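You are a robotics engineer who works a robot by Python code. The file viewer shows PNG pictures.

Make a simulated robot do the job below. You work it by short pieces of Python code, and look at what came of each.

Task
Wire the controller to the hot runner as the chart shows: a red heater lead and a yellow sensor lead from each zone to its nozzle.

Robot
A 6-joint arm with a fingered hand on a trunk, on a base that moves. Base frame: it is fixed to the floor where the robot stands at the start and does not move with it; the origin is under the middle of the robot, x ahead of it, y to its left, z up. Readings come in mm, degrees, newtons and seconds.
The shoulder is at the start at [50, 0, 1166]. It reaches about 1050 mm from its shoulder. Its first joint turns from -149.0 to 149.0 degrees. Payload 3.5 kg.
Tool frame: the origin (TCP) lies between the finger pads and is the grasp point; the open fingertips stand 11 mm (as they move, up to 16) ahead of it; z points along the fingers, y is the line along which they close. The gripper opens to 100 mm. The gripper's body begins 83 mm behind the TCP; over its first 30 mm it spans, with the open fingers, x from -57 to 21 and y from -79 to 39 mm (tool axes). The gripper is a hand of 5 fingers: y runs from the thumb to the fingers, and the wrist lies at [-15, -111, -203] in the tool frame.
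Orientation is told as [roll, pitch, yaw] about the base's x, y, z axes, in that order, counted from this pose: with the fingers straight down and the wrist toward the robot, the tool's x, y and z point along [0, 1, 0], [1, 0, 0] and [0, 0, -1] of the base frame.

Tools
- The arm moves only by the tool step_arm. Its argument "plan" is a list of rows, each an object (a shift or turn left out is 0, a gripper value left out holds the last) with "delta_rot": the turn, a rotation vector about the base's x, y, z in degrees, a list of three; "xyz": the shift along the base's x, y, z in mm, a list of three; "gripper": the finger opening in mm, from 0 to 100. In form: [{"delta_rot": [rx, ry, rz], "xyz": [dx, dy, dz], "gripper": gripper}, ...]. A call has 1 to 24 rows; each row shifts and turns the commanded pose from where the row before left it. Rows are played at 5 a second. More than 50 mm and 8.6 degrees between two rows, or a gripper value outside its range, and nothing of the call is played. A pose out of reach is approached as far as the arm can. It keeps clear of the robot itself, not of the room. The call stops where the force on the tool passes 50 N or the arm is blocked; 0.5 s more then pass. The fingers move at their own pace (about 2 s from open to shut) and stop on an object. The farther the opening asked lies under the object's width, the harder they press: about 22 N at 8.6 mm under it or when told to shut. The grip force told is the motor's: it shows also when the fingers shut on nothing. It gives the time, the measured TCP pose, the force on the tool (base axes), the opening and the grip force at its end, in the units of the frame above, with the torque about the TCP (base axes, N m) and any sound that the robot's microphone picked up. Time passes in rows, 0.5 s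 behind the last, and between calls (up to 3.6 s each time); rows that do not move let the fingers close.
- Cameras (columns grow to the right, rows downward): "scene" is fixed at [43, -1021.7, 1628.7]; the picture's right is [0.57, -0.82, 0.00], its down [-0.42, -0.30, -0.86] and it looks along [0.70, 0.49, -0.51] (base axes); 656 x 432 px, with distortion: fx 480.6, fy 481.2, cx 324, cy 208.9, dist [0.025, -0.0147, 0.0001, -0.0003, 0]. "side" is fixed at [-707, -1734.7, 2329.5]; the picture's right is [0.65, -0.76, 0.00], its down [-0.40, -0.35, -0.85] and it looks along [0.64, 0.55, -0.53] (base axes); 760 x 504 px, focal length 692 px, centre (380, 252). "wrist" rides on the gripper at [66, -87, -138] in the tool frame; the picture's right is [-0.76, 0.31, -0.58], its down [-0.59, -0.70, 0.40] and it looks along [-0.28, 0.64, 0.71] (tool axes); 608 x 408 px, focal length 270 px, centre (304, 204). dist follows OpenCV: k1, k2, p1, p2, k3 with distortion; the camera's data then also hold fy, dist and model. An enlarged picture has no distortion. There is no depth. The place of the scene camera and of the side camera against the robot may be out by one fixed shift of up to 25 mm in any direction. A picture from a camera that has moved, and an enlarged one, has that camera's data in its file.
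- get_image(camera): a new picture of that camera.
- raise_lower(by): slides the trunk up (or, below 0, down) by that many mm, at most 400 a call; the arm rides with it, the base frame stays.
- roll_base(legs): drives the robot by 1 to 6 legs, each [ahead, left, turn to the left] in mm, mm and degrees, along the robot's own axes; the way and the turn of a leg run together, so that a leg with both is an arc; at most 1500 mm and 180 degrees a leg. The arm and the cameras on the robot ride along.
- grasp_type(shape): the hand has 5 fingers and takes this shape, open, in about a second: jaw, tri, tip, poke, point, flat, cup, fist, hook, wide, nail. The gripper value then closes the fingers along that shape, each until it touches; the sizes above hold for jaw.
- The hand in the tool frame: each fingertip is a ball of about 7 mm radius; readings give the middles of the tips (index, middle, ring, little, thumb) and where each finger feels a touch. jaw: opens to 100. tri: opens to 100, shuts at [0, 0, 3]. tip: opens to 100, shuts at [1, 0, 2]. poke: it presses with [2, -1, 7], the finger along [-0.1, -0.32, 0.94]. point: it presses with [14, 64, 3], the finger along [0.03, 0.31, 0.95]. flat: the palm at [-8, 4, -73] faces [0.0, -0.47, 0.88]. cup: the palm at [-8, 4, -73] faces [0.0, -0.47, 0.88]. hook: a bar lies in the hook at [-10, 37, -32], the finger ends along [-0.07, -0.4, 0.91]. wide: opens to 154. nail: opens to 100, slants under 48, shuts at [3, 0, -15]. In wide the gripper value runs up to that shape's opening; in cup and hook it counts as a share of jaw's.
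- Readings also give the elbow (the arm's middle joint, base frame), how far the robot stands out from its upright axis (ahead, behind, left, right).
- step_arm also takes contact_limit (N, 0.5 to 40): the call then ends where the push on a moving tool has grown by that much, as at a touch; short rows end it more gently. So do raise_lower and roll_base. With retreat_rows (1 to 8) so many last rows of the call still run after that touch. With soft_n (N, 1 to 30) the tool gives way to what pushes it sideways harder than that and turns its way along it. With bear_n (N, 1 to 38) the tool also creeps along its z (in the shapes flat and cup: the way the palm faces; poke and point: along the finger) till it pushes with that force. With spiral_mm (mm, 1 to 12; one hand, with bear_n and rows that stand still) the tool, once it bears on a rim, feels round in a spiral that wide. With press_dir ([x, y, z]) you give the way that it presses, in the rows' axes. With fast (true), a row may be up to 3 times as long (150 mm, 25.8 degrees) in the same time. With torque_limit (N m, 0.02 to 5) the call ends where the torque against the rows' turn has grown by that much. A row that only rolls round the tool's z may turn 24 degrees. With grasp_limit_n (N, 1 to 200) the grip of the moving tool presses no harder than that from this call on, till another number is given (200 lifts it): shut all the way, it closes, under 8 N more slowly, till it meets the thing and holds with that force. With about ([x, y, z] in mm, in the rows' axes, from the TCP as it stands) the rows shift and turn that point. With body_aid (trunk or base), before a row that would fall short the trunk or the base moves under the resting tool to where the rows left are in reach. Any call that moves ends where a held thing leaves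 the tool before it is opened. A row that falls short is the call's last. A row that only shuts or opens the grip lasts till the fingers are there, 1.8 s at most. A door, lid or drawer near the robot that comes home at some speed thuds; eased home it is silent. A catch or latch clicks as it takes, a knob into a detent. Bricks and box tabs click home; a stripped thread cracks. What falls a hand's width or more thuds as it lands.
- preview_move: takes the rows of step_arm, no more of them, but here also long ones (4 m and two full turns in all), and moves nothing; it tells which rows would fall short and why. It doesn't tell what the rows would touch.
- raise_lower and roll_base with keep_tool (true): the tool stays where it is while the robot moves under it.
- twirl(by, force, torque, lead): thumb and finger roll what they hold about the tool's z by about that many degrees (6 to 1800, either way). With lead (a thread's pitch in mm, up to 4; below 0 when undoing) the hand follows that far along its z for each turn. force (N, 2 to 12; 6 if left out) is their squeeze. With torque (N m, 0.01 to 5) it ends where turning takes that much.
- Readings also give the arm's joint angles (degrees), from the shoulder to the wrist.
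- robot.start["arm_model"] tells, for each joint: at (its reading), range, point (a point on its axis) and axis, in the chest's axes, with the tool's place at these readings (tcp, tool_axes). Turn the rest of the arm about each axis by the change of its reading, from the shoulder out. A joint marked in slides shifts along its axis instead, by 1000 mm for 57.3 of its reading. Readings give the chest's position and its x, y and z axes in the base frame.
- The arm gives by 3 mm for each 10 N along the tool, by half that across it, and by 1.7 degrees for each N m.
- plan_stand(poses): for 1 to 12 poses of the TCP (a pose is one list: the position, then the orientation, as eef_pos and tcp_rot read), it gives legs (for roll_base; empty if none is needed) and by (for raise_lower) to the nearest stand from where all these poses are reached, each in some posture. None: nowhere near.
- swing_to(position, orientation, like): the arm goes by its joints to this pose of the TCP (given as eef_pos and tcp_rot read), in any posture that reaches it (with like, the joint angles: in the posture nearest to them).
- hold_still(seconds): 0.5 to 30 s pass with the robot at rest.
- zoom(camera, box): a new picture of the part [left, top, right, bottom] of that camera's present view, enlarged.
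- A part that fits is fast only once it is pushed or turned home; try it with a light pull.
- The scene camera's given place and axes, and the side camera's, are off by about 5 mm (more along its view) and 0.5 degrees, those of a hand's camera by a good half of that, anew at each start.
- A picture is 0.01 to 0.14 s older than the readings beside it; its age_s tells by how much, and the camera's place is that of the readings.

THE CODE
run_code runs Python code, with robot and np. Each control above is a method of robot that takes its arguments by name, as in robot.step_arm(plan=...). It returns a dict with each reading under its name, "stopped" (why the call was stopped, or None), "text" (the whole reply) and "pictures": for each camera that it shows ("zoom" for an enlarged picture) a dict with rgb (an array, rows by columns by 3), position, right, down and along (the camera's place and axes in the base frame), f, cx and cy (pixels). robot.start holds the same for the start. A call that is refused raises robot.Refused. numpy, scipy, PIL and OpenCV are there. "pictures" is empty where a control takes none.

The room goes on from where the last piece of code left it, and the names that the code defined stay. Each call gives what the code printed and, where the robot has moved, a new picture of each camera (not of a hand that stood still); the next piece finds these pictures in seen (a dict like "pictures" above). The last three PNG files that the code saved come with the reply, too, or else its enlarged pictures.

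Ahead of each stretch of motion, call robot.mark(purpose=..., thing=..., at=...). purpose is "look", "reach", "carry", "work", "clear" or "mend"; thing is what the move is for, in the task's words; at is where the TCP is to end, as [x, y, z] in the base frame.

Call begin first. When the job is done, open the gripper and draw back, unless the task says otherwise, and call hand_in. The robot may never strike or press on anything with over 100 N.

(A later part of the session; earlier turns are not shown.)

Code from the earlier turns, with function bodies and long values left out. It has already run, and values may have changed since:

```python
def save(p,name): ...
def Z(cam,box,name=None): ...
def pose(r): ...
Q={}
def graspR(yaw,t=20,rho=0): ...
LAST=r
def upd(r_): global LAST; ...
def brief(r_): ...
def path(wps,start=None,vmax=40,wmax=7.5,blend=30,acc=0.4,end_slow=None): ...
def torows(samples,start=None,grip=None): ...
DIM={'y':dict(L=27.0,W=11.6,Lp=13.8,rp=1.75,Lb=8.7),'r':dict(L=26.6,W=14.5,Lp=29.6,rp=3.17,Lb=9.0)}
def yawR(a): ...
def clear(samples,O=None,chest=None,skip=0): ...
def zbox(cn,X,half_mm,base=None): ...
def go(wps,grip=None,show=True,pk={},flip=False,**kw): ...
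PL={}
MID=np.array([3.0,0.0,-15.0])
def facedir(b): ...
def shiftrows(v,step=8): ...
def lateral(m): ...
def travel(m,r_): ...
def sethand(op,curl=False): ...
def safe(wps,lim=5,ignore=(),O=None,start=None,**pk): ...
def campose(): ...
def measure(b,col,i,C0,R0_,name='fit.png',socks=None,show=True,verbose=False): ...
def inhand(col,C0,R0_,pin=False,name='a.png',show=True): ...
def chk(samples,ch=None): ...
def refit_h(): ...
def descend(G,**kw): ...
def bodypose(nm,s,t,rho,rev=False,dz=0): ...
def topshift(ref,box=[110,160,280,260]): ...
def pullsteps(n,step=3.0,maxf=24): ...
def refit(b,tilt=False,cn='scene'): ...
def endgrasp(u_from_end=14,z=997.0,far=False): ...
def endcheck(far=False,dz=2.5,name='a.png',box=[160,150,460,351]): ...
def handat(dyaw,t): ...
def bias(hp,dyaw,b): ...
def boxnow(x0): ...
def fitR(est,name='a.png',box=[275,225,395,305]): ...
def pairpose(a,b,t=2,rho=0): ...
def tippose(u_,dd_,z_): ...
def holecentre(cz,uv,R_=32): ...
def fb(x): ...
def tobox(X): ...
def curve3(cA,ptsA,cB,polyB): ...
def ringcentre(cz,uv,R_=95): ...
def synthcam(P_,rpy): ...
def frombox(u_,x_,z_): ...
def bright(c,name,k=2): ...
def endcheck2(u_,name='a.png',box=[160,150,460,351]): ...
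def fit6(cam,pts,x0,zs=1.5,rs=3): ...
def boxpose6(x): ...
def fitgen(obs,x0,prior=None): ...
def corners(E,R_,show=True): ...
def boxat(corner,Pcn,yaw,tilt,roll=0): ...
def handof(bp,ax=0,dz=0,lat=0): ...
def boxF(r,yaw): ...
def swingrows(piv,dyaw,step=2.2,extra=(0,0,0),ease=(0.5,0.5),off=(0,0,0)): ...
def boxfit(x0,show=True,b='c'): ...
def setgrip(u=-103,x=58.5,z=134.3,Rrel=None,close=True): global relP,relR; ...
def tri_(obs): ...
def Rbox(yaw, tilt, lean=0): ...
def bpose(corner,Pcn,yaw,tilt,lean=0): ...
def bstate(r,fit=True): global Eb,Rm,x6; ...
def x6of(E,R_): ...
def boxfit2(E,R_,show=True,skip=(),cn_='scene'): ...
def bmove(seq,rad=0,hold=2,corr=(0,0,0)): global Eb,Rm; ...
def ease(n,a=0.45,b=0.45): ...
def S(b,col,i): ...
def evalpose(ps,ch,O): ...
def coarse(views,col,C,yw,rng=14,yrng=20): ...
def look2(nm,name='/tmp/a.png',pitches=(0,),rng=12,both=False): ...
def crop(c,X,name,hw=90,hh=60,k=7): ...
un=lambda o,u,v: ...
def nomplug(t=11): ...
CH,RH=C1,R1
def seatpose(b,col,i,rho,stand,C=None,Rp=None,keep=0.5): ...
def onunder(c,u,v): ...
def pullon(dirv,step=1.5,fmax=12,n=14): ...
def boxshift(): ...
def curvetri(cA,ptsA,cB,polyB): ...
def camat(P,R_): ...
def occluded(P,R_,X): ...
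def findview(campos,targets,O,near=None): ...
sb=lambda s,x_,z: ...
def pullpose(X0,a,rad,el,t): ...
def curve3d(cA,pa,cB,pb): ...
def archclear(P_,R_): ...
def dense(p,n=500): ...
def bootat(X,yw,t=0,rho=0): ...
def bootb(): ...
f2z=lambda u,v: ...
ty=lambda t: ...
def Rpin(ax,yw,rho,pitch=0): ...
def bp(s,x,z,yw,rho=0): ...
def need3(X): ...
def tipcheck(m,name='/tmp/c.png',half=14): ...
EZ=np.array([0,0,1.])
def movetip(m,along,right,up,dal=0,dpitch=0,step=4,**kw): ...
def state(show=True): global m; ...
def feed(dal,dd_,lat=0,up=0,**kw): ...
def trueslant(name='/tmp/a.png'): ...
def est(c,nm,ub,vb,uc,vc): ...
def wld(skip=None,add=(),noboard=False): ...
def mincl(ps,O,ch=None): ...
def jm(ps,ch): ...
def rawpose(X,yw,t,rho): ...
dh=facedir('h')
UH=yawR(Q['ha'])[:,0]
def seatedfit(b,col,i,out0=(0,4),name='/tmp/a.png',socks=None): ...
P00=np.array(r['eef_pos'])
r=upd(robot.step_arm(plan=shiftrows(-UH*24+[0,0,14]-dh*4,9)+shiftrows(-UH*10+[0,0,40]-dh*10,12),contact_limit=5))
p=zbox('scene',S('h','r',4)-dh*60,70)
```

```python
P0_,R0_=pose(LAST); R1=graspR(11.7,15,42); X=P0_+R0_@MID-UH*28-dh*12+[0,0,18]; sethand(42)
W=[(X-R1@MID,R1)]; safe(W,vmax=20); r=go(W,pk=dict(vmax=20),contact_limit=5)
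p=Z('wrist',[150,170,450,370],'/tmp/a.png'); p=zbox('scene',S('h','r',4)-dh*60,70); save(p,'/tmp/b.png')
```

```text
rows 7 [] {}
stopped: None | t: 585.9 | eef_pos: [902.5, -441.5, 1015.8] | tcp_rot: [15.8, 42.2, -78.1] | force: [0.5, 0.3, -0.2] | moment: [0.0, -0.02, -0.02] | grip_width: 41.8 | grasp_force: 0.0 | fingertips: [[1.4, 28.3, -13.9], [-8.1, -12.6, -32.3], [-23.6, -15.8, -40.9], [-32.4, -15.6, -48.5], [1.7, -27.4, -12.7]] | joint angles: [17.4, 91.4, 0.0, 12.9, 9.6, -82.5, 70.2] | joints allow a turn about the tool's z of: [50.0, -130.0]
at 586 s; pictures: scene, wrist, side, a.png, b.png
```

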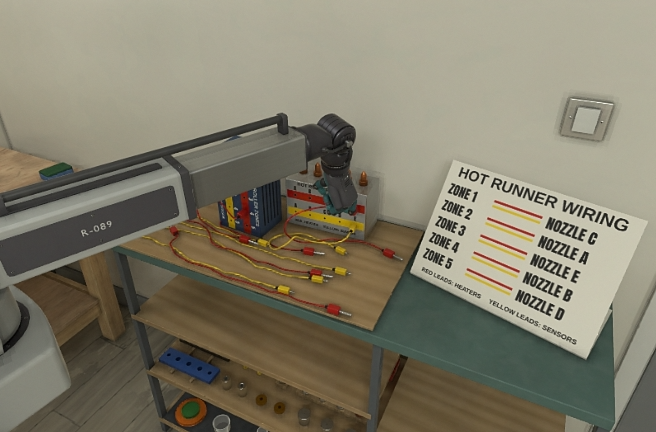

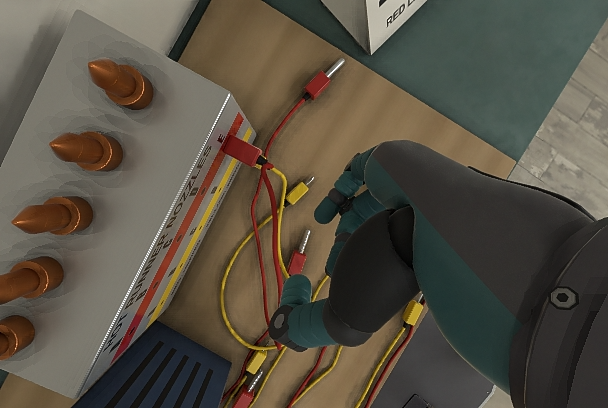

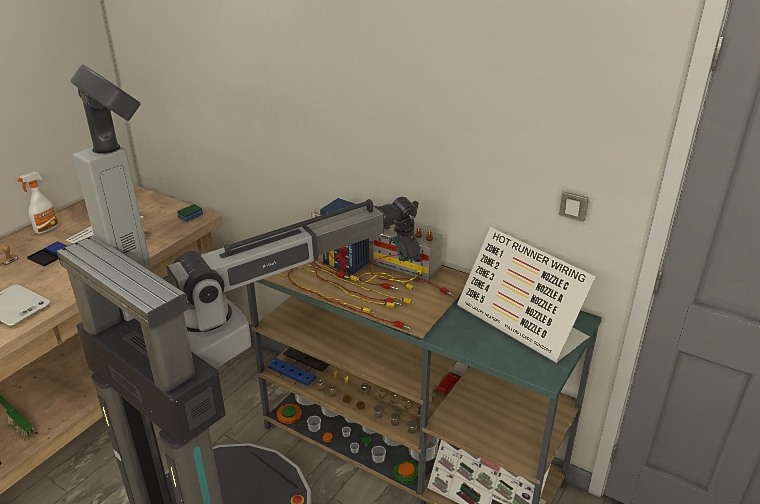

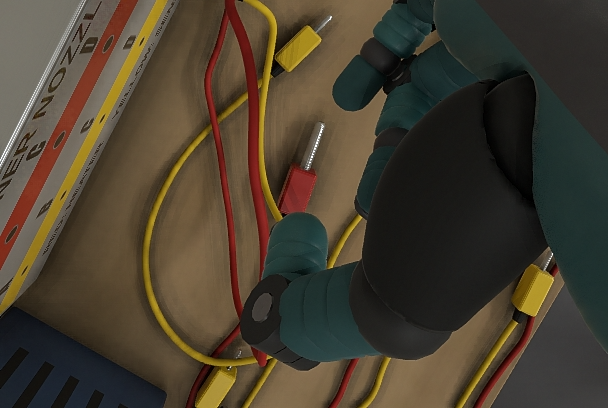

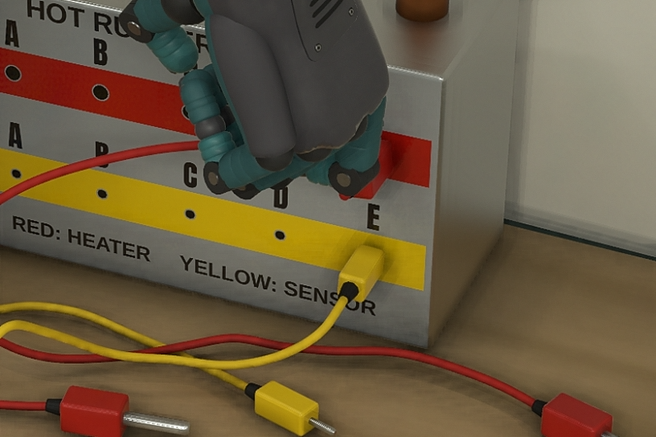

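```python
p=Z('wrist',[205,120,310,190],'/tmp/a.png'); p=Z('side',[365,240,445,295],'/tmp/b.png'); p=Z('scene',[255,195,375,275],'/tmp/c.png')
(xh,err),n=refit('h'); print(xh,err,n)
```

```text
[ 979.1 -379.5  -77.4] 9.73395688390957 8
at 586 s; pictures: a.png, b.png, c.png
```

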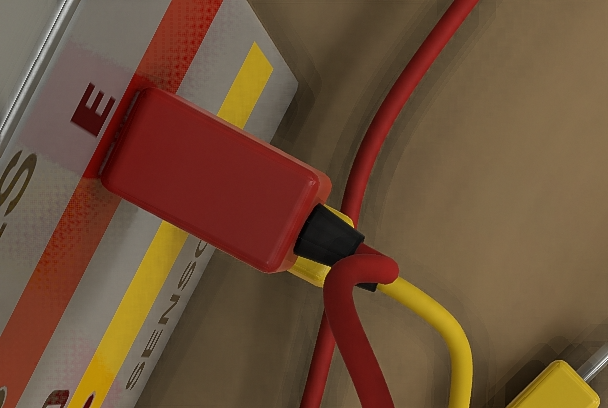

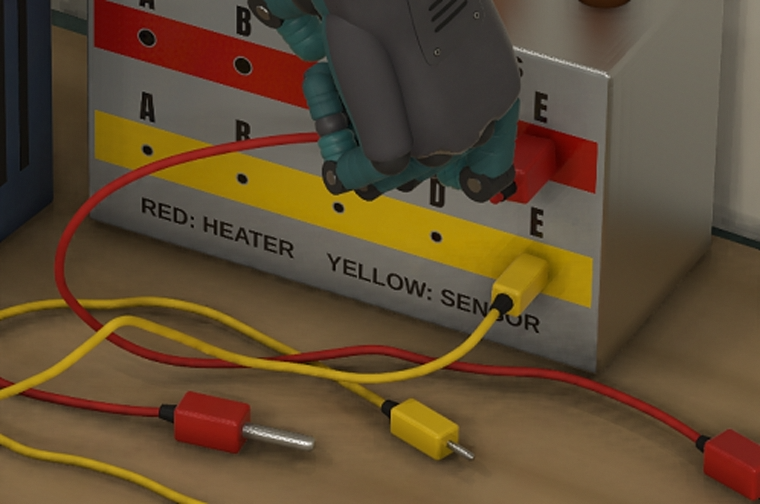

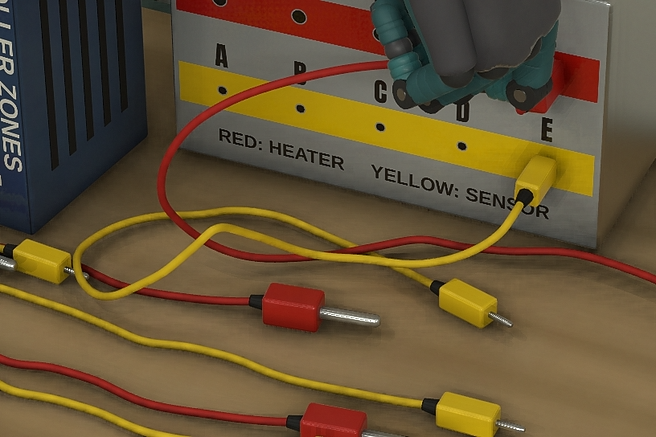

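```python
sethand(19)
G=bodypose('Ly3',3,12,0); Hov=(G[0]+[0,6,26],G[1])
W=[rawpose([800,-370,1030],18,12,20),rawpose([752,-150,1020],42,8,0),rawpose([760,25,950],92,12,0),Hov]
safe(W,blend=30)
robot.mark(purpose='reach',thing='left plug of a yellow sensor lead (for nozzle D)',at=[float(x) for x in G[0]])
r=go(W,grip=19,pk=dict(blend=30))
for nm,f_ in (('Lr2','/tmp/b.png'),('Ly3','/tmp/a.png')):
    C,y2,Rp=look2(nm,name=f_); PL[nm]=(C,y2)
```

```text
rows 19 [] {'Lr2': (10.3, 17, 0), 'Lr2b': (14.5, 17, 0)}
stopped: None | t: 590.2 | eef_pos: [762.1, 63.1, 875.5] | tcp_rot: [11.5, -0.2, 10.3] | force: [-0.2, 0.4, 0.1] | moment: [-0.01, 0.0, -0.03] | grip_width: 18.7 | grasp_force: 0.1 | fingertips: [[2.4, 17.1, -14.0], [-8.1, -12.6, -32.3], [-22.3, -16.9, -40.9], [-32.4, -15.6, -48.5], [3.0, -17.2, -15.2]] | joint angles: [-29.6, 75.9, 0.0, 5.8, -4.6, -37.4, 25.9] | joints allow a turn about the tool's z of: [150.0, -180.0]
Lr2 was [729.3  63.6] 126.4 now [729.4  63.6 868.3] pitch,yaw,roll [  0.1 126.7   1.2] [(345, 24)] 34.0
Ly3 was [760.9  53.6] 100.7 now [761.7  53.9 866.8] pitch,yaw,roll [  0.1 100.    0.1] [(353, 24)] 33.1
at 590 s; pictures: scene, wrist, side, b.png, a.png
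```

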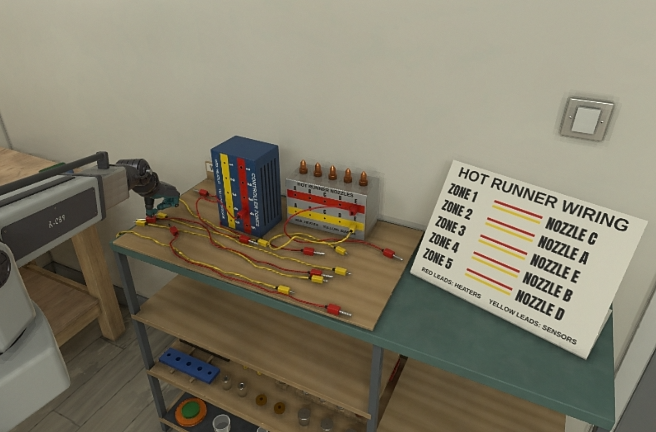

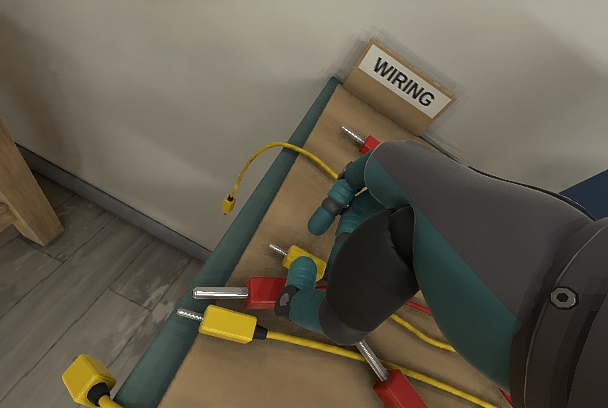

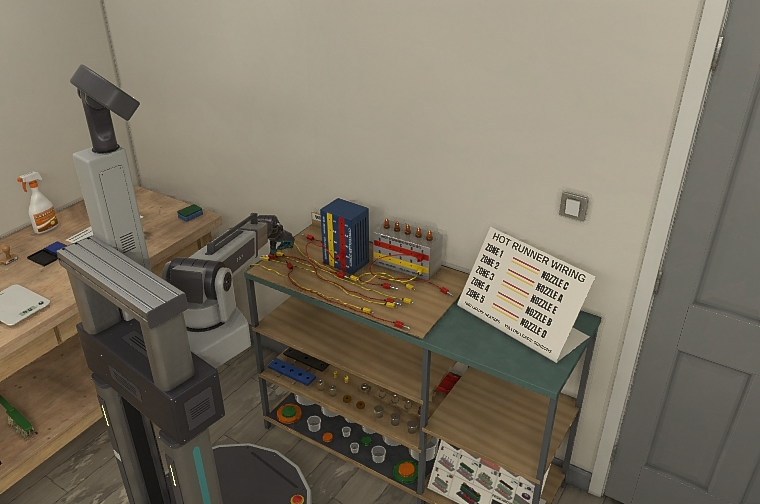

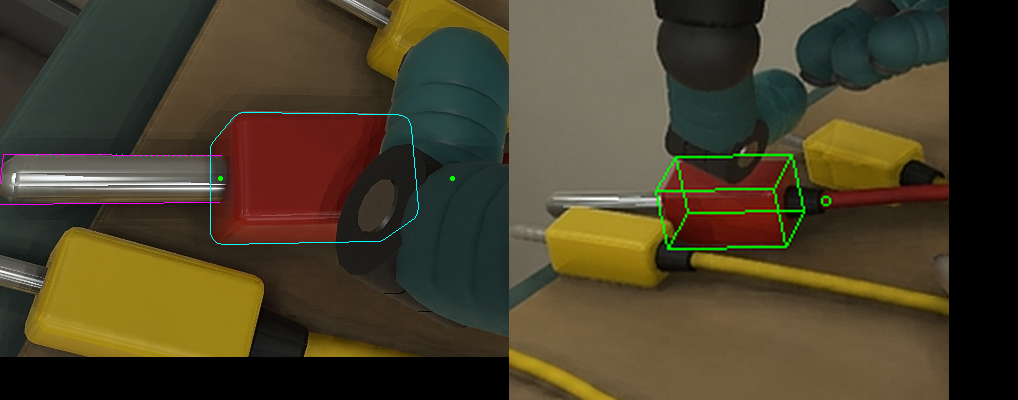

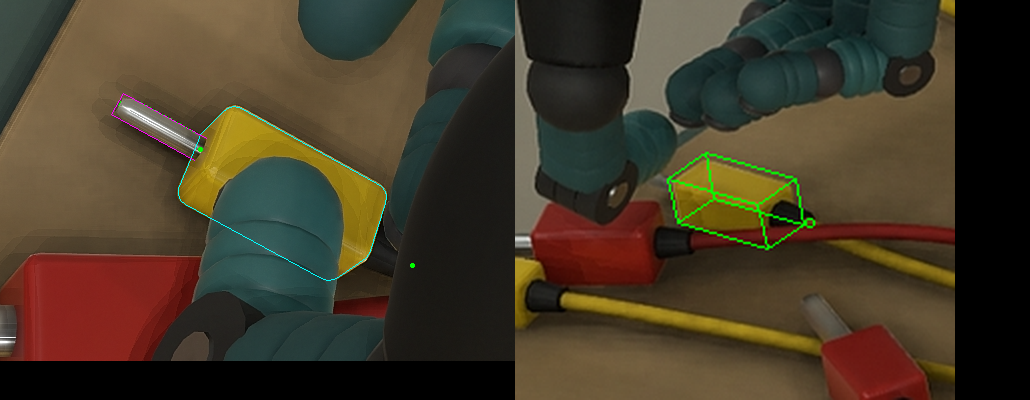

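```python
def thumbat(X,yw,t,rho,op=19):
    R_=graspR(yw,t,rho); return np.array(X,float)-R_@np.array([2.7,-(op/2+7.5),-15]),R_
sethand(20); A1=thumbat([747.8,79,867.9],66,6,0,20); A2=thumbat([778,71,867.9],62,6,0,20)
O=wld(noboard=True); print(clear([(A1[0]+[0,0,z],A1[1]) for z in (0,6,14)],O),clear([A2],wld('Ly3')))
Pc,Rc,_,_=campose(); W=[(A1[0]+[0,0,20],A1[1]),A1]; sm=path(W,start=(Pc,Rc),vmax=14,blend=4); print(len(sm),chk(sm),clear(sm,O))
r=upd(robot.step_arm(plan=torows(sm,start=(Pc,Rc),grip=20))); brief(r)
Pc,Rc,_,_=campose(); print((Pc-A1[0]).round(1)); p=Z('wrist',[190,190,390,330],'/tmp/a.png')
```

```text
{'Ly3': (3.5, 0, 5), 'Ly3b': (7.2, 0, 8), 'Ly3p': (0.7, 0, 0), 'Lr2': (-1.0, 0, 1), 'Lr2b': (8.3, 0, 5), 'Lr2p': (-1.5, 0, 1), 'Ly2': (8.0, 0, 1), 'Ly2b': (18.3, 0, 1), 'Ly2p': (15.9, 0, 1), 'Lr1p': (19.7, 0, 10)} {'board': (0.7, 0, 3), 'Lr2': (10.3, 0, 1), 'Lr2b': (17.8, 0, 1), 'Lr2p': (20.2, 0, 1), 'Ly2': (34.0, 0, 1), 'Ly2b': (36.6, 0, 1), 'Lr1p': (34.7, 0, 9)}
8 [] {'Ly3': (3.5, 7, 5), 'Ly3b': (7.2, 7, 8), 'Ly3p': (0.7, 7, 0), 'Lr2': (-1.0, 7, 1), 'Lr2b': (8.3, 7, 5), 'Lr2p': (-1.5, 7, 1), 'Ly2': (8.0, 7, 1), 'Ly2b': (18.3, 7, 1), 'Ly2p': (15.9, 7, 1), 'Lr1p': (19.7, 7, 10)}
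stopped: None | t: 592.1 | eef_pos: [765.4, 71.8, 851.9] | tcp_rot: [6.0, 0.0, -24.0] | force: [0.4, 1.4, 3.8] | moment: [-0.02, -0.01, -0.01] | grip_width: 19.8 | grasp_force: 0.1 | fingertips: [[2.4, 17.1, -14.0], [-8.1, -12.6, -32.3], [-22.3, -16.9, -40.9], [-32.4, -15.6, -48.5], [2.9, -17.8, -14.9]] | touch: [[6.3, 16.3, -6.3], None, None, None, None] | joint angles: [-38.0, 75.1, 0.0, 8.4, -36.0, -56.7, 79.4] | joints allow a turn about the tool's z of: [110.0, -220.0]
[ 1.6  2.5 -0.2]
at 592 s; pictures: scene, wrist, side, a.png
```

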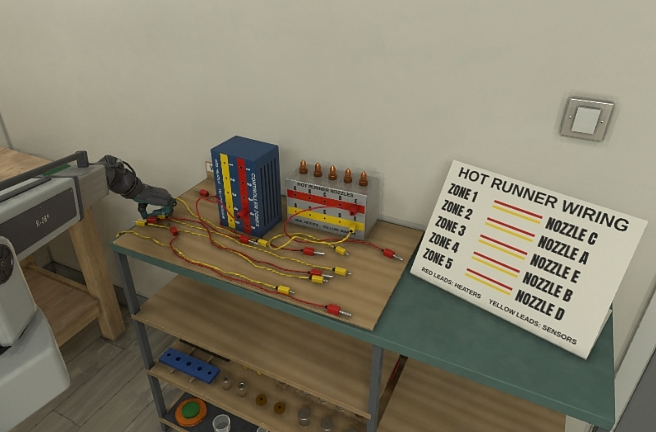

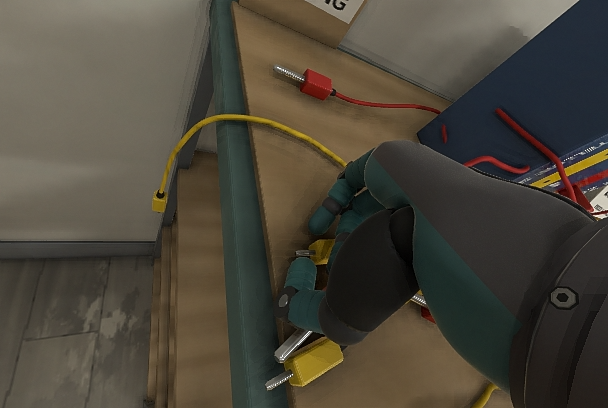

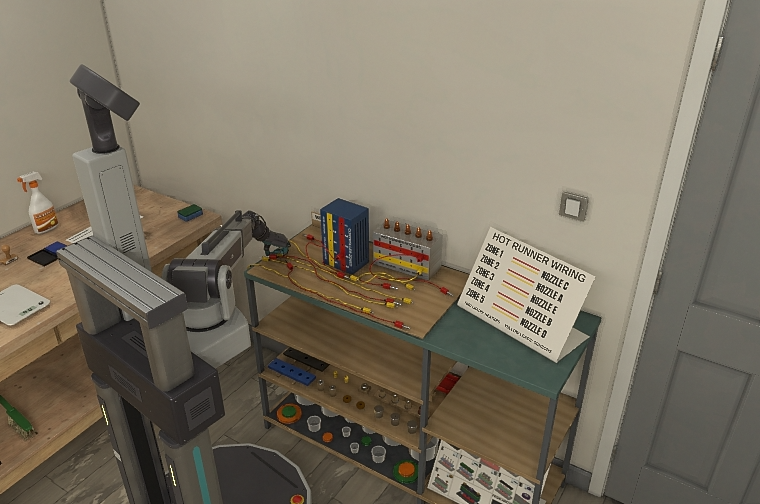

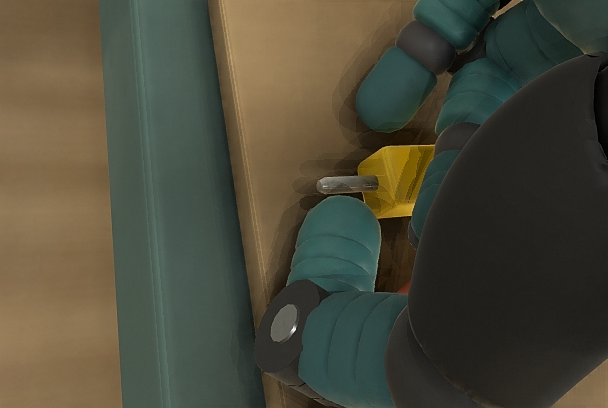

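```python
A2=thumbat([776,69,868.9],62,8,0,20); sm=path([(Pc+[3,-3,1.3],Rc),A2],start=(Pc,Rc),vmax=9,blend=3)
r=upd(robot.step_arm(plan=torows(sm,start=(Pc,Rc)))); brief(r)
p=Z('wrist',[190,190,390,330],'/tmp/b.png')
PL['Ly3']=(np.array([778,50,866.6]),62.); C,y2,Rp=look2('Ly3',rng=14)
```

```text
stopped: None | t: 593.9 | eef_pos: [790.9, 59.5, 851.9] | tcp_rot: [7.8, -0.2, -28.1] | force: [0.5, 0.7, 0.7] | moment: [0.02, -0.02, 0.06] | grip_width: 20.4 | grasp_force: 0.0 | fingertips: [[2.5, 18.0, -13.1], [-8.1, -12.6, -32.3], [-22.3, -16.9, -40.9], [-32.4, -15.6, -48.5], [2.9, -17.8, -14.9]] | touch: [[2.5, 16.1, -6.2], None, None, None, None] | joint angles: [-35.9, 75.3, 0.0, 9.1, -36.4, -56.4, 82.3] | joints allow a turn about the tool's z of: [110.0, -220.0]
Ly3 was [778.  50.] 62.0 now [784.4  45.7 866.7] pitch,yaw,roll [ 0.  81.   0.2] [(154, 24)] 22.1
at 595 s; pictures: scene, wrist, side, b.png, a.png
```

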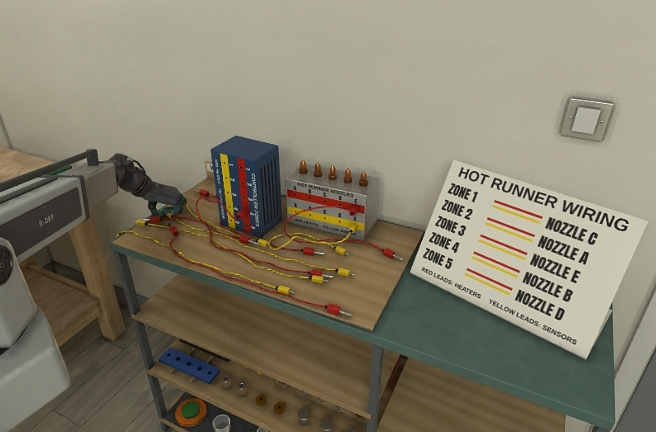

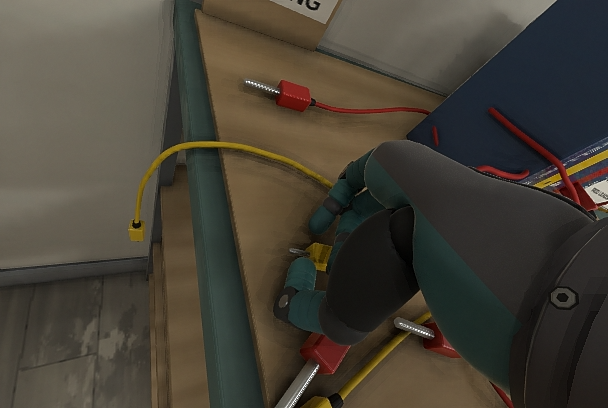

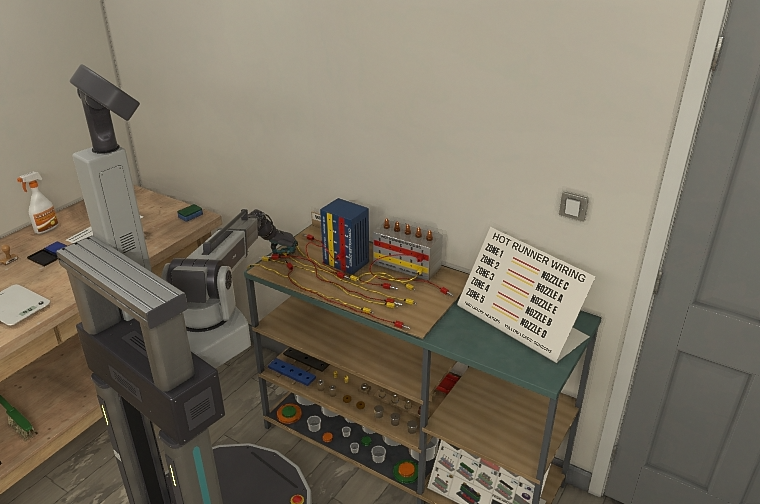

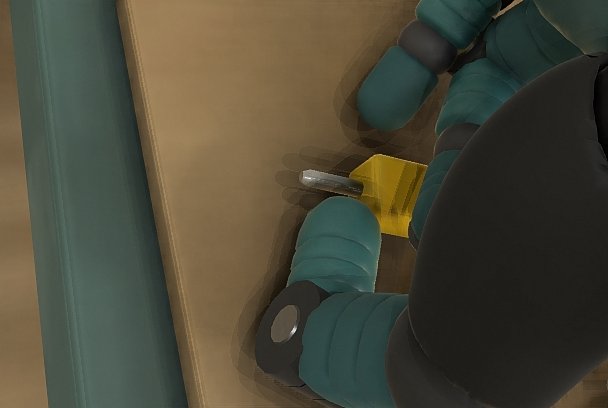

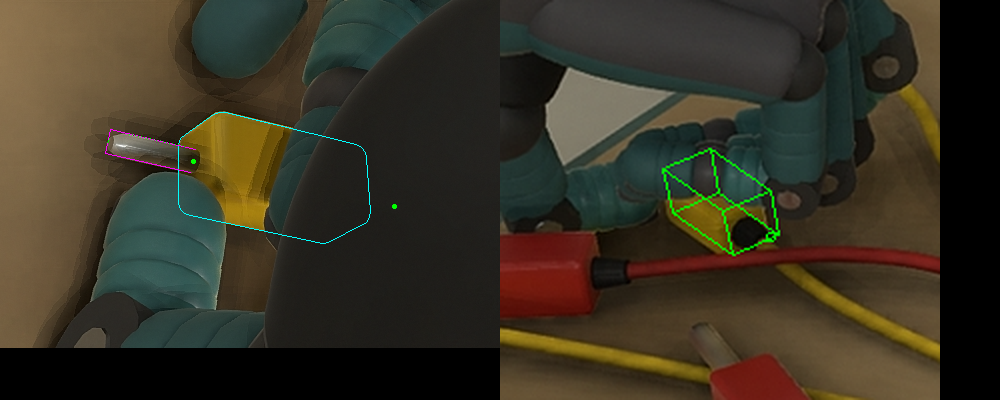

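```python
PL['Ly3']=(C,78.); sethand(22); G=bodypose('Ly3',-1,11,6,dz=0.5); G1=bodypose('Ly3',15,9,3,dz=1)
Pc,Rc,_,_=campose(); sm=path([G1,G],start=(Pc,Rc),vmax=8,blend=3); print(clear(sm,wld()))
r=upd(robot.step_arm(plan=torows(sm,start=(Pc,Rc),grip=22))); brief(r)
Pc,Rc,_,_=campose(); print((Rc.T@(Pc-G[0])).round(1)); p=Z('wrist',[210,190,390,320],'/tmp/a.png')
```

```text
{'board': (0.3, 5, 3), 'Ly3': (1.8, 0, 0), 'Ly3b': (6.2, 5, 5), 'Ly3p': (5.0, 0, 0), 'Lr2': (-2.8, 3, 1), 'Lr2b': (1.1, 3, 1), 'Lr2p': (15.9, 2, 1), 'Ly2': (21.4, 3, 1), 'Ly2b': (20.2, 4, 1), 'Lr1': (39.4, 5, 9), 'Lr1p': (24.3, 5, 7)}
stopped: None | t: 596.5 | eef_pos: [780.9, 45.0, 854.0] | tcp_rot: [10.8, 6.3, -11.7] | force: [1.1, 1.9, 4.3] | moment: [-0.05, -0.06, 0.05] | grip_width: 21.4 | grasp_force: 0.0 | fingertips: [[3.0, 17.1, -14.6], [-9.0, -11.8, -32.6], [-22.3, -16.9, -40.9], [-32.4, -15.6, -48.5], [3.1, -18.5, -15.4]] | touch: [[-2.1, 14.6, -7.3], None, None, None, None] | joint angles: [-30.4, 75.6, 0.0, 7.6, -18.2, -47.4, 55.4] | joints allow a turn about the tool's z of: [130.0, -200.0]
[ 0.1 -1.1  0.3]
at 597 s; pictures: scene, wrist, side, a.png
```

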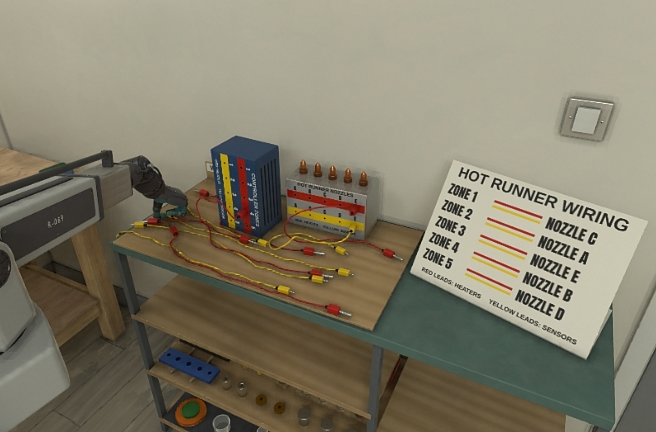

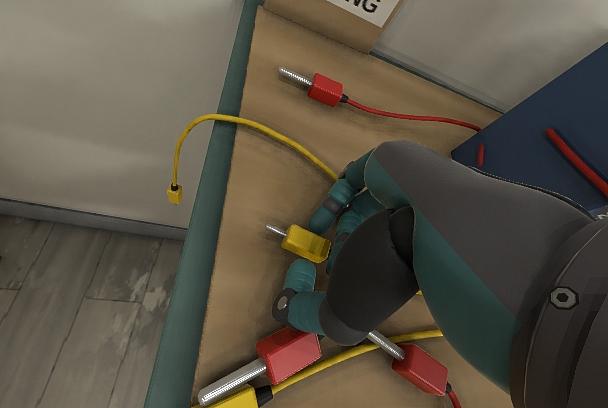

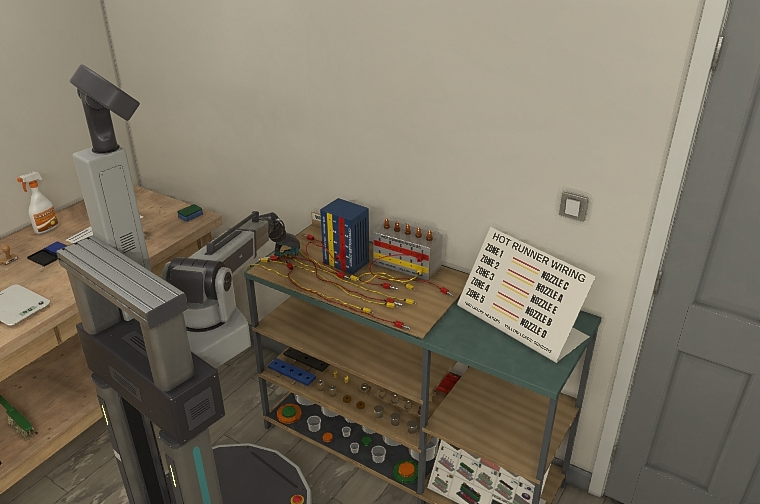

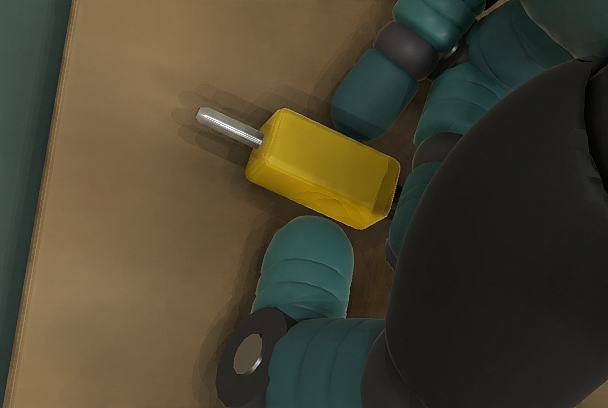

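```python
def grab(nm,t,lift=(0,0,30),lim=18,name='/tmp/a.png',s=0):
    global CH,RH
    r=upd(robot.step_arm(plan=[{'gripper':0}],grasp_limit_n=lim)); print('closed',r['force'],r['grip_width'],r.get('touch'))
    L=np.array(lift,float); r=upd(robot.step_arm(plan=[{'xyz':[0,0,7]}]+shiftrows(L-[0,0,7],14))); print(r['eef_pos'],r['force'],r['grip_width'],r['stopped'])
    PL.pop(nm,None); sethand(DIM[nm[1]]['W']-2,True)
    CH,RH=inhand(nm[1],np.array([3.5-s*np.cos(np.radians(t)),-1.5,-13.5-s*np.sin(np.radians(t))]),ty(t),pin=True,name=name)
robot.mark(purpose='carry',thing='yellow sensor plug to nozzle D',at=[float(x) for x in S('h','y',3)-dh*14])
grab('Ly3',11,lift=(4,-6,32))
O=wld()
for rho in (-3,-6,-9): print(rho,clear([seatpose('h','y',3,rho,s_) for s_ in (-14.5,0,20,35)],O))
```

```text
closed [0.0, -0.2, -0.1] 8.5 [[4.3, 5.8, -16.5], None, None, None, [4.2, -7.2, -14.5]]
[782.3, 38.6, 882.9] [0.2, -0.2, 0.3] 6.3 None
in hand [  4.7  -1.  -12.5] [10.9 -3.9 -6.1] [(396, 24)] 27.1
-3 {'c': (11.5, 0, 15), 'h': (8.7, 0, 0), 'nozzles': (-2.8, 0, 16), 'board': (38.4, 3, 0), 'Ry5': (27.6, 3, 3), 'Ry5b': (28.9, 3, 3), 'hy4': (12.3, 0, 3), 'hy4b': (15.1, 0, 6), 'hr4': (-0.2, 0, 4), 'hr4b': (4.2, 1, 4)}
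-6 {'c': (2.4, 0, 15), 'h': (8.7, 0, 0), 'nozzles': (-2.8, 0, 16), 'board': (37.8, 3, 0), 'Ry5': (28.3, 3, 3), 'Ry5b': (29.6, 3, 3), 'hy4': (13.4, 0, 3), 'hy4b': (16.4, 1, 3), 'hr4': (1.2, 0, 4), 'hr4b': (6.2, 1, 4)}
-9 {'c': (-6.3, 0, 15), 'h': (8.7, 0, 0), 'nozzles': (-2.8, 0, 16), 'board': (37.2, 3, 0), 'Rr4': (39.8, 3, 1), 'Ry5': (29.0, 3, 3), 'Ry5b': (30.2, 3, 3), 'hy4': (14.6, 0, 3), 'hy4b': (17.6, 1, 3), 'hr4': (2.4, 0, 4), 'hr4b': (7.4, 1, 4)}
at 599 s; pictures: scene, wrist, side, a.png
```

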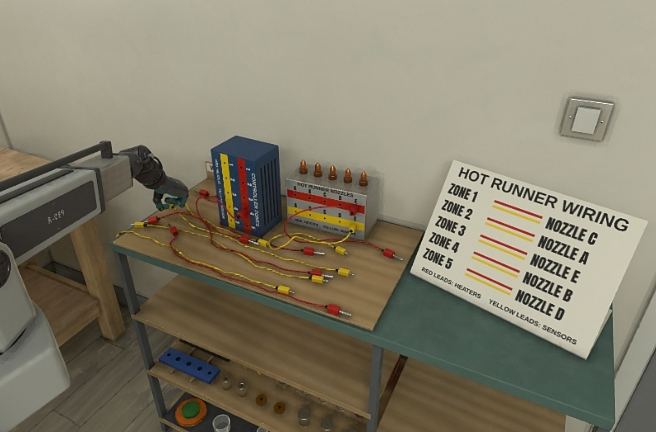

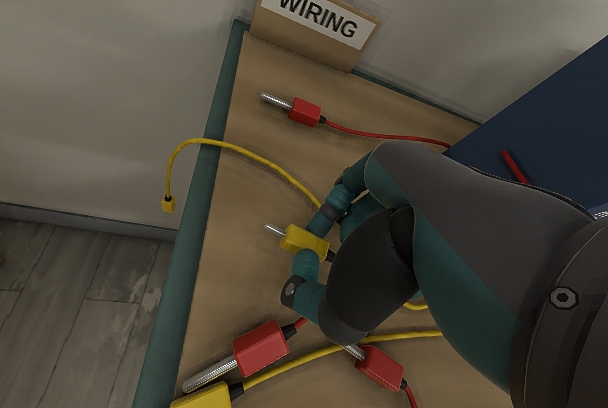

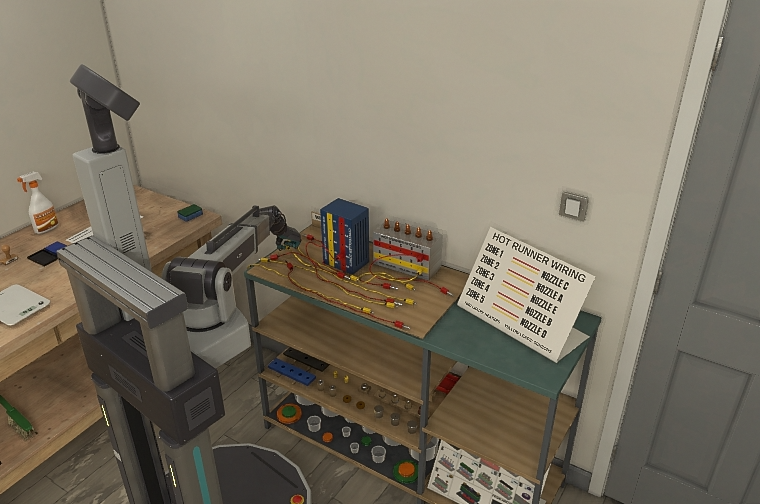

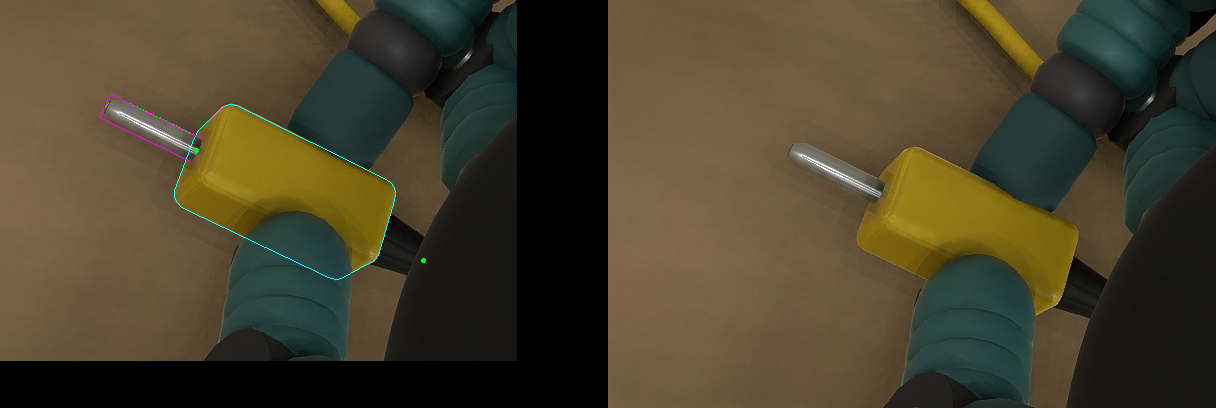

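```python
Pre=seatpose('h','y',3,-4,38)
W1=[rawpose([800,10,960],70,11,3),rawpose([790,-120,1040],40,10,0),rawpose([800,-330,1085],22,11,5),rawpose([850,-520,1070],12,11,5)]
safe(W1,blend=35,vmax=40); r=go(W1,pk=dict(blend=35,vmax=40))
p=Z('scene',[100,150,420,350],'/tmp/a.png'); p=Z('side',[240,190,470,345],'/tmp/b.png')
```

```text
rows 18 [] {'c': (10.9, 4, 4)}
stopped: None | t: 602.9 | eef_pos: [851.7, -519.5, 1054.7] | tcp_rot: [11.1, 4.9, -78.2] | force: [-0.6, 0.5, -1.0] | moment: [0.01, -0.01, -0.01] | grip_width: 6.3 | grasp_force: 17.9 | fingertips: [[3.4, 9.9, -16.6], [-8.3, -16.0, -49.7], [-22.8, -19.3, -55.0], [-32.2, -16.5, -62.2], [3.5, -11.2, -14.9]] | touch: [[4.0, 5.7, -14.9], None, None, None, [3.3, -6.7, -15.3]] | joint angles: [13.8, 94.2, 0.0, 8.5, -25.9, -72.2, 71.8] | joints allow a turn about the tool's z of: [70.0, -190.0]
at 603 s; pictures: scene, wrist, side, a.png, b.png
```

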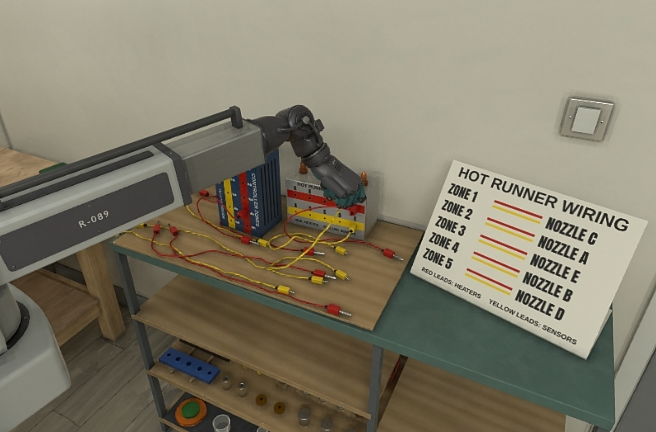

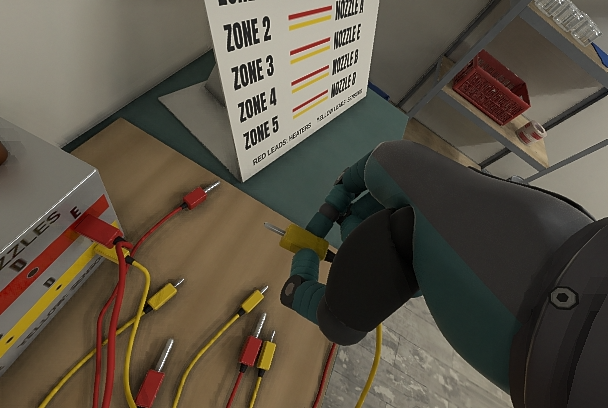

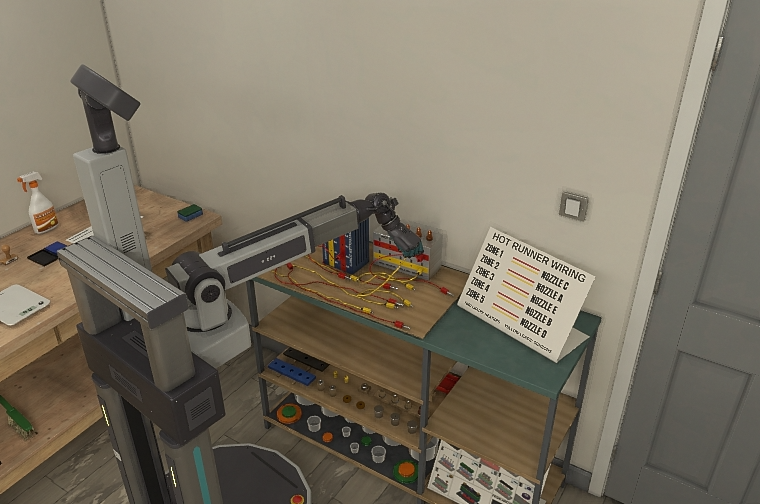

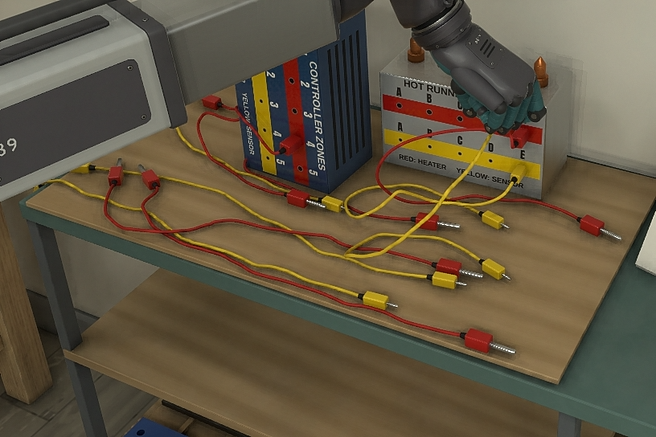

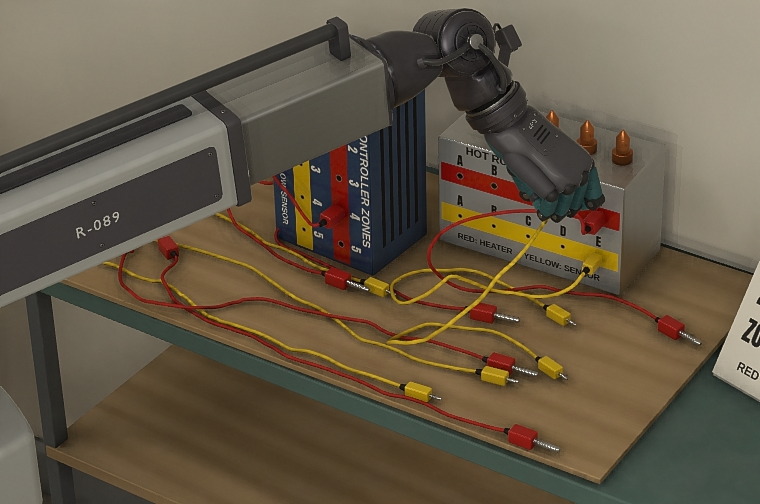

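```python
Pre=seatpose('h','y',3,-4,33); Far=seatpose('h','y',3,2,78)
W=[(Far[0]+[0,-25,75],Far[1]),(Far[0]+[0,0,4],Far[1]),Pre]; safe(W,blend=14,vmax=30,lim=2)
r=go(W,pk=dict(blend=14,vmax=30))
m=measure('h','y',3,CH,RH,name='/tmp/a.png')
```

```text
rows 10 [] {'c': (13.5, 8, 15)}
stopped: None | t: 605.3 | eef_pos: [927.7, -437.3, 892.3] | tcp_rot: [11.4, -4.3, -82.3] | force: [-0.5, -0.6, -0.1] | moment: [-0.01, 0.0, 0.02] | grip_width: 5.8 | grasp_force: 17.7 | fingertips: [[3.4, 9.9, -16.6], [-8.3, -16.0, -49.7], [-22.8, -19.3, -55.0], [-32.2, -16.5, -62.2], [3.5, -11.2, -14.9]] | touch: [[3.8, 6.0, -15.5], None, None, None, [2.4, -7.3, -15.1]] | joint angles: [2.6, 78.8, 0.0, 12.5, -42.8, -65.7, 96.9] | joints allow a turn about the tool's z of: [70.0, -60.0]
shift [0.33, 2.14, -0.37, -0.1, -0.1, 0.2] {('y', 1): (0.56, [-0.2, 0.1]), ('y', 2): (0.39, [0.9, -0.6]), ('y', 3): (0.4, [-0.3, 0.8]), ('r', 1): (0.33, [-0.3, -0.3]), ('r', 2): (0.43, [0.3, 0.3]), ('r', 3): (0.48, [-0.1, -0.2])}
plug [  5.   -0.7 -12. ] [11.  -3.9 -5.1] [(463, 21)] cost 31.8 | tip [32.3 -2.5 -6.7] | tip-socket along,right,up [-31.83, 2.92, 0.75] axis right,up deg [0.1 0.3]
at 605 s; pictures: scene, wrist, side, a.png
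```

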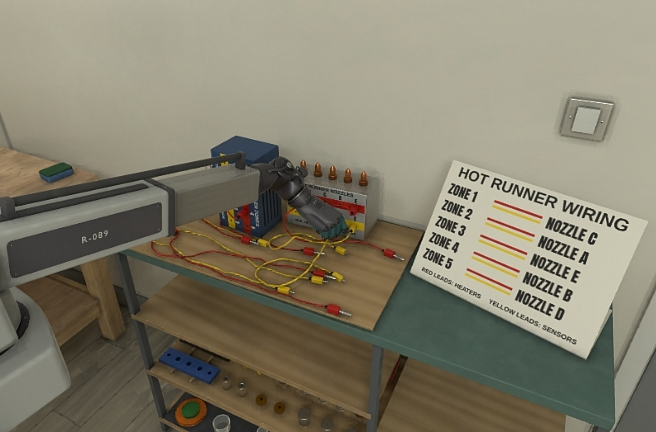

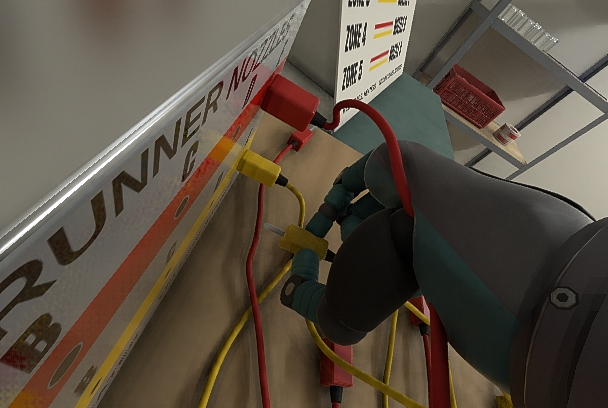

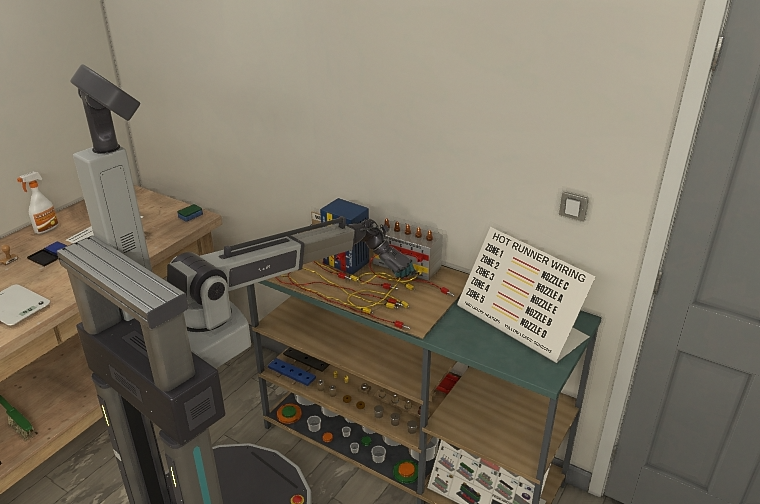

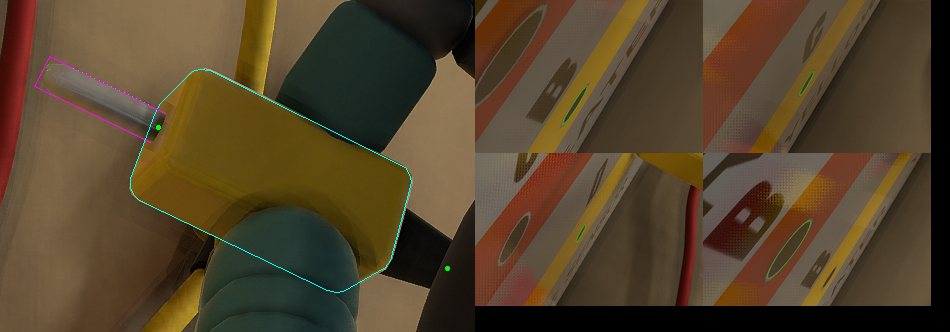

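```python
def goin(m,bias=(0,0),lim=7):
    dd=facedir(m['b']); U=yawR(Q[m['b']+'a'])[:,0]; al=m['e']@dd; Lp=DIM[m['col']]['Lp']
    lat=lateral(m)+U*bias[0]+EZ*bias[1]; pre=max(0,-al-4)
    rows=[{'xyz':[float(x) for x in lat+dd*min(pre,6)]}]+(shiftrows(dd*(pre-6),9) if pre>6 else [])
    r=upd(robot.step_arm(plan=rows)); assert not r['stopped']
    d0=al+pre; r=upd(robot.step_arm(plan=shiftrows(dd*(Lp*0.6-d0),4),contact_limit=lim)); dp=travel(m,r); print('depth',round(dp,1),r['force'],r.get('heard'),r['stopped']); return r,dp
def home(m,fmax=16.5):
    dd=facedir(m['b']); Lp=DIM[m['col']]['Lp']; sn=False; r=LAST; dp=travel(m,r); f=-np.array(r['force'])@dd
    togo=Lp-dp+max(0,(10-f))*0.45
    if togo>3:
        r=upd(robot.step_arm(plan=shiftrows(dd*togo,3),contact_limit=15)); sn='snap' in str(r.get('heard')); print('depth',round(travel(m,r),1),r['force'],r.get('heard'),r['stopped'])
    for k in range(8):
        f=-np.array(r['force'])@dd
        if (sn and f>fmax-3) or f>fmax+1: break
        r=upd(robot.step_arm(plan=shiftrows(dd*2.5,2.5))); sn=sn or 'snap' in str(r.get('heard')); print('depth',round(travel(m,r),1),r['force'],r.get('heard'),r['stopped'])
        if r['stopped']: break
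    return sn
def pullcheck(m,op=26):
    dd=facedir(m['b']); f=-np.array(LAST['force'])@dd; d1=travel(m,LAST)
    r=upd(robot.step_arm(plan=shiftrows(-dd*(f+5)*0.47,5))); f2=np.array(r['force'])@dd; print('pull',round(f2,1),'depth',round(d1,1),'->',round(travel(m,r),1),r['force'],r.get('heard')); return f2
robot.mark(purpose='work',thing='yellow sensor plug into nozzle D',at=[float(x) for x in S('h','y',3)-dh*14])
r,dp=goin(m)
if dp>4: sn=home(m)
p=Z('wrist',[210,170,390,300],'/tmp/a.png')
```

```text
depth 5.7 [-5.5, -0.9, -0.8] None None
depth 12.6 [-15.7, -0.6, -3.6] None None
depth 15.7 [-12.9, 0.1, -1.7] snap None
depth 16.3 [-17.6, -2.0, -1.9] None None
at 610 s; pictures: scene, wrist, side, a.png
```

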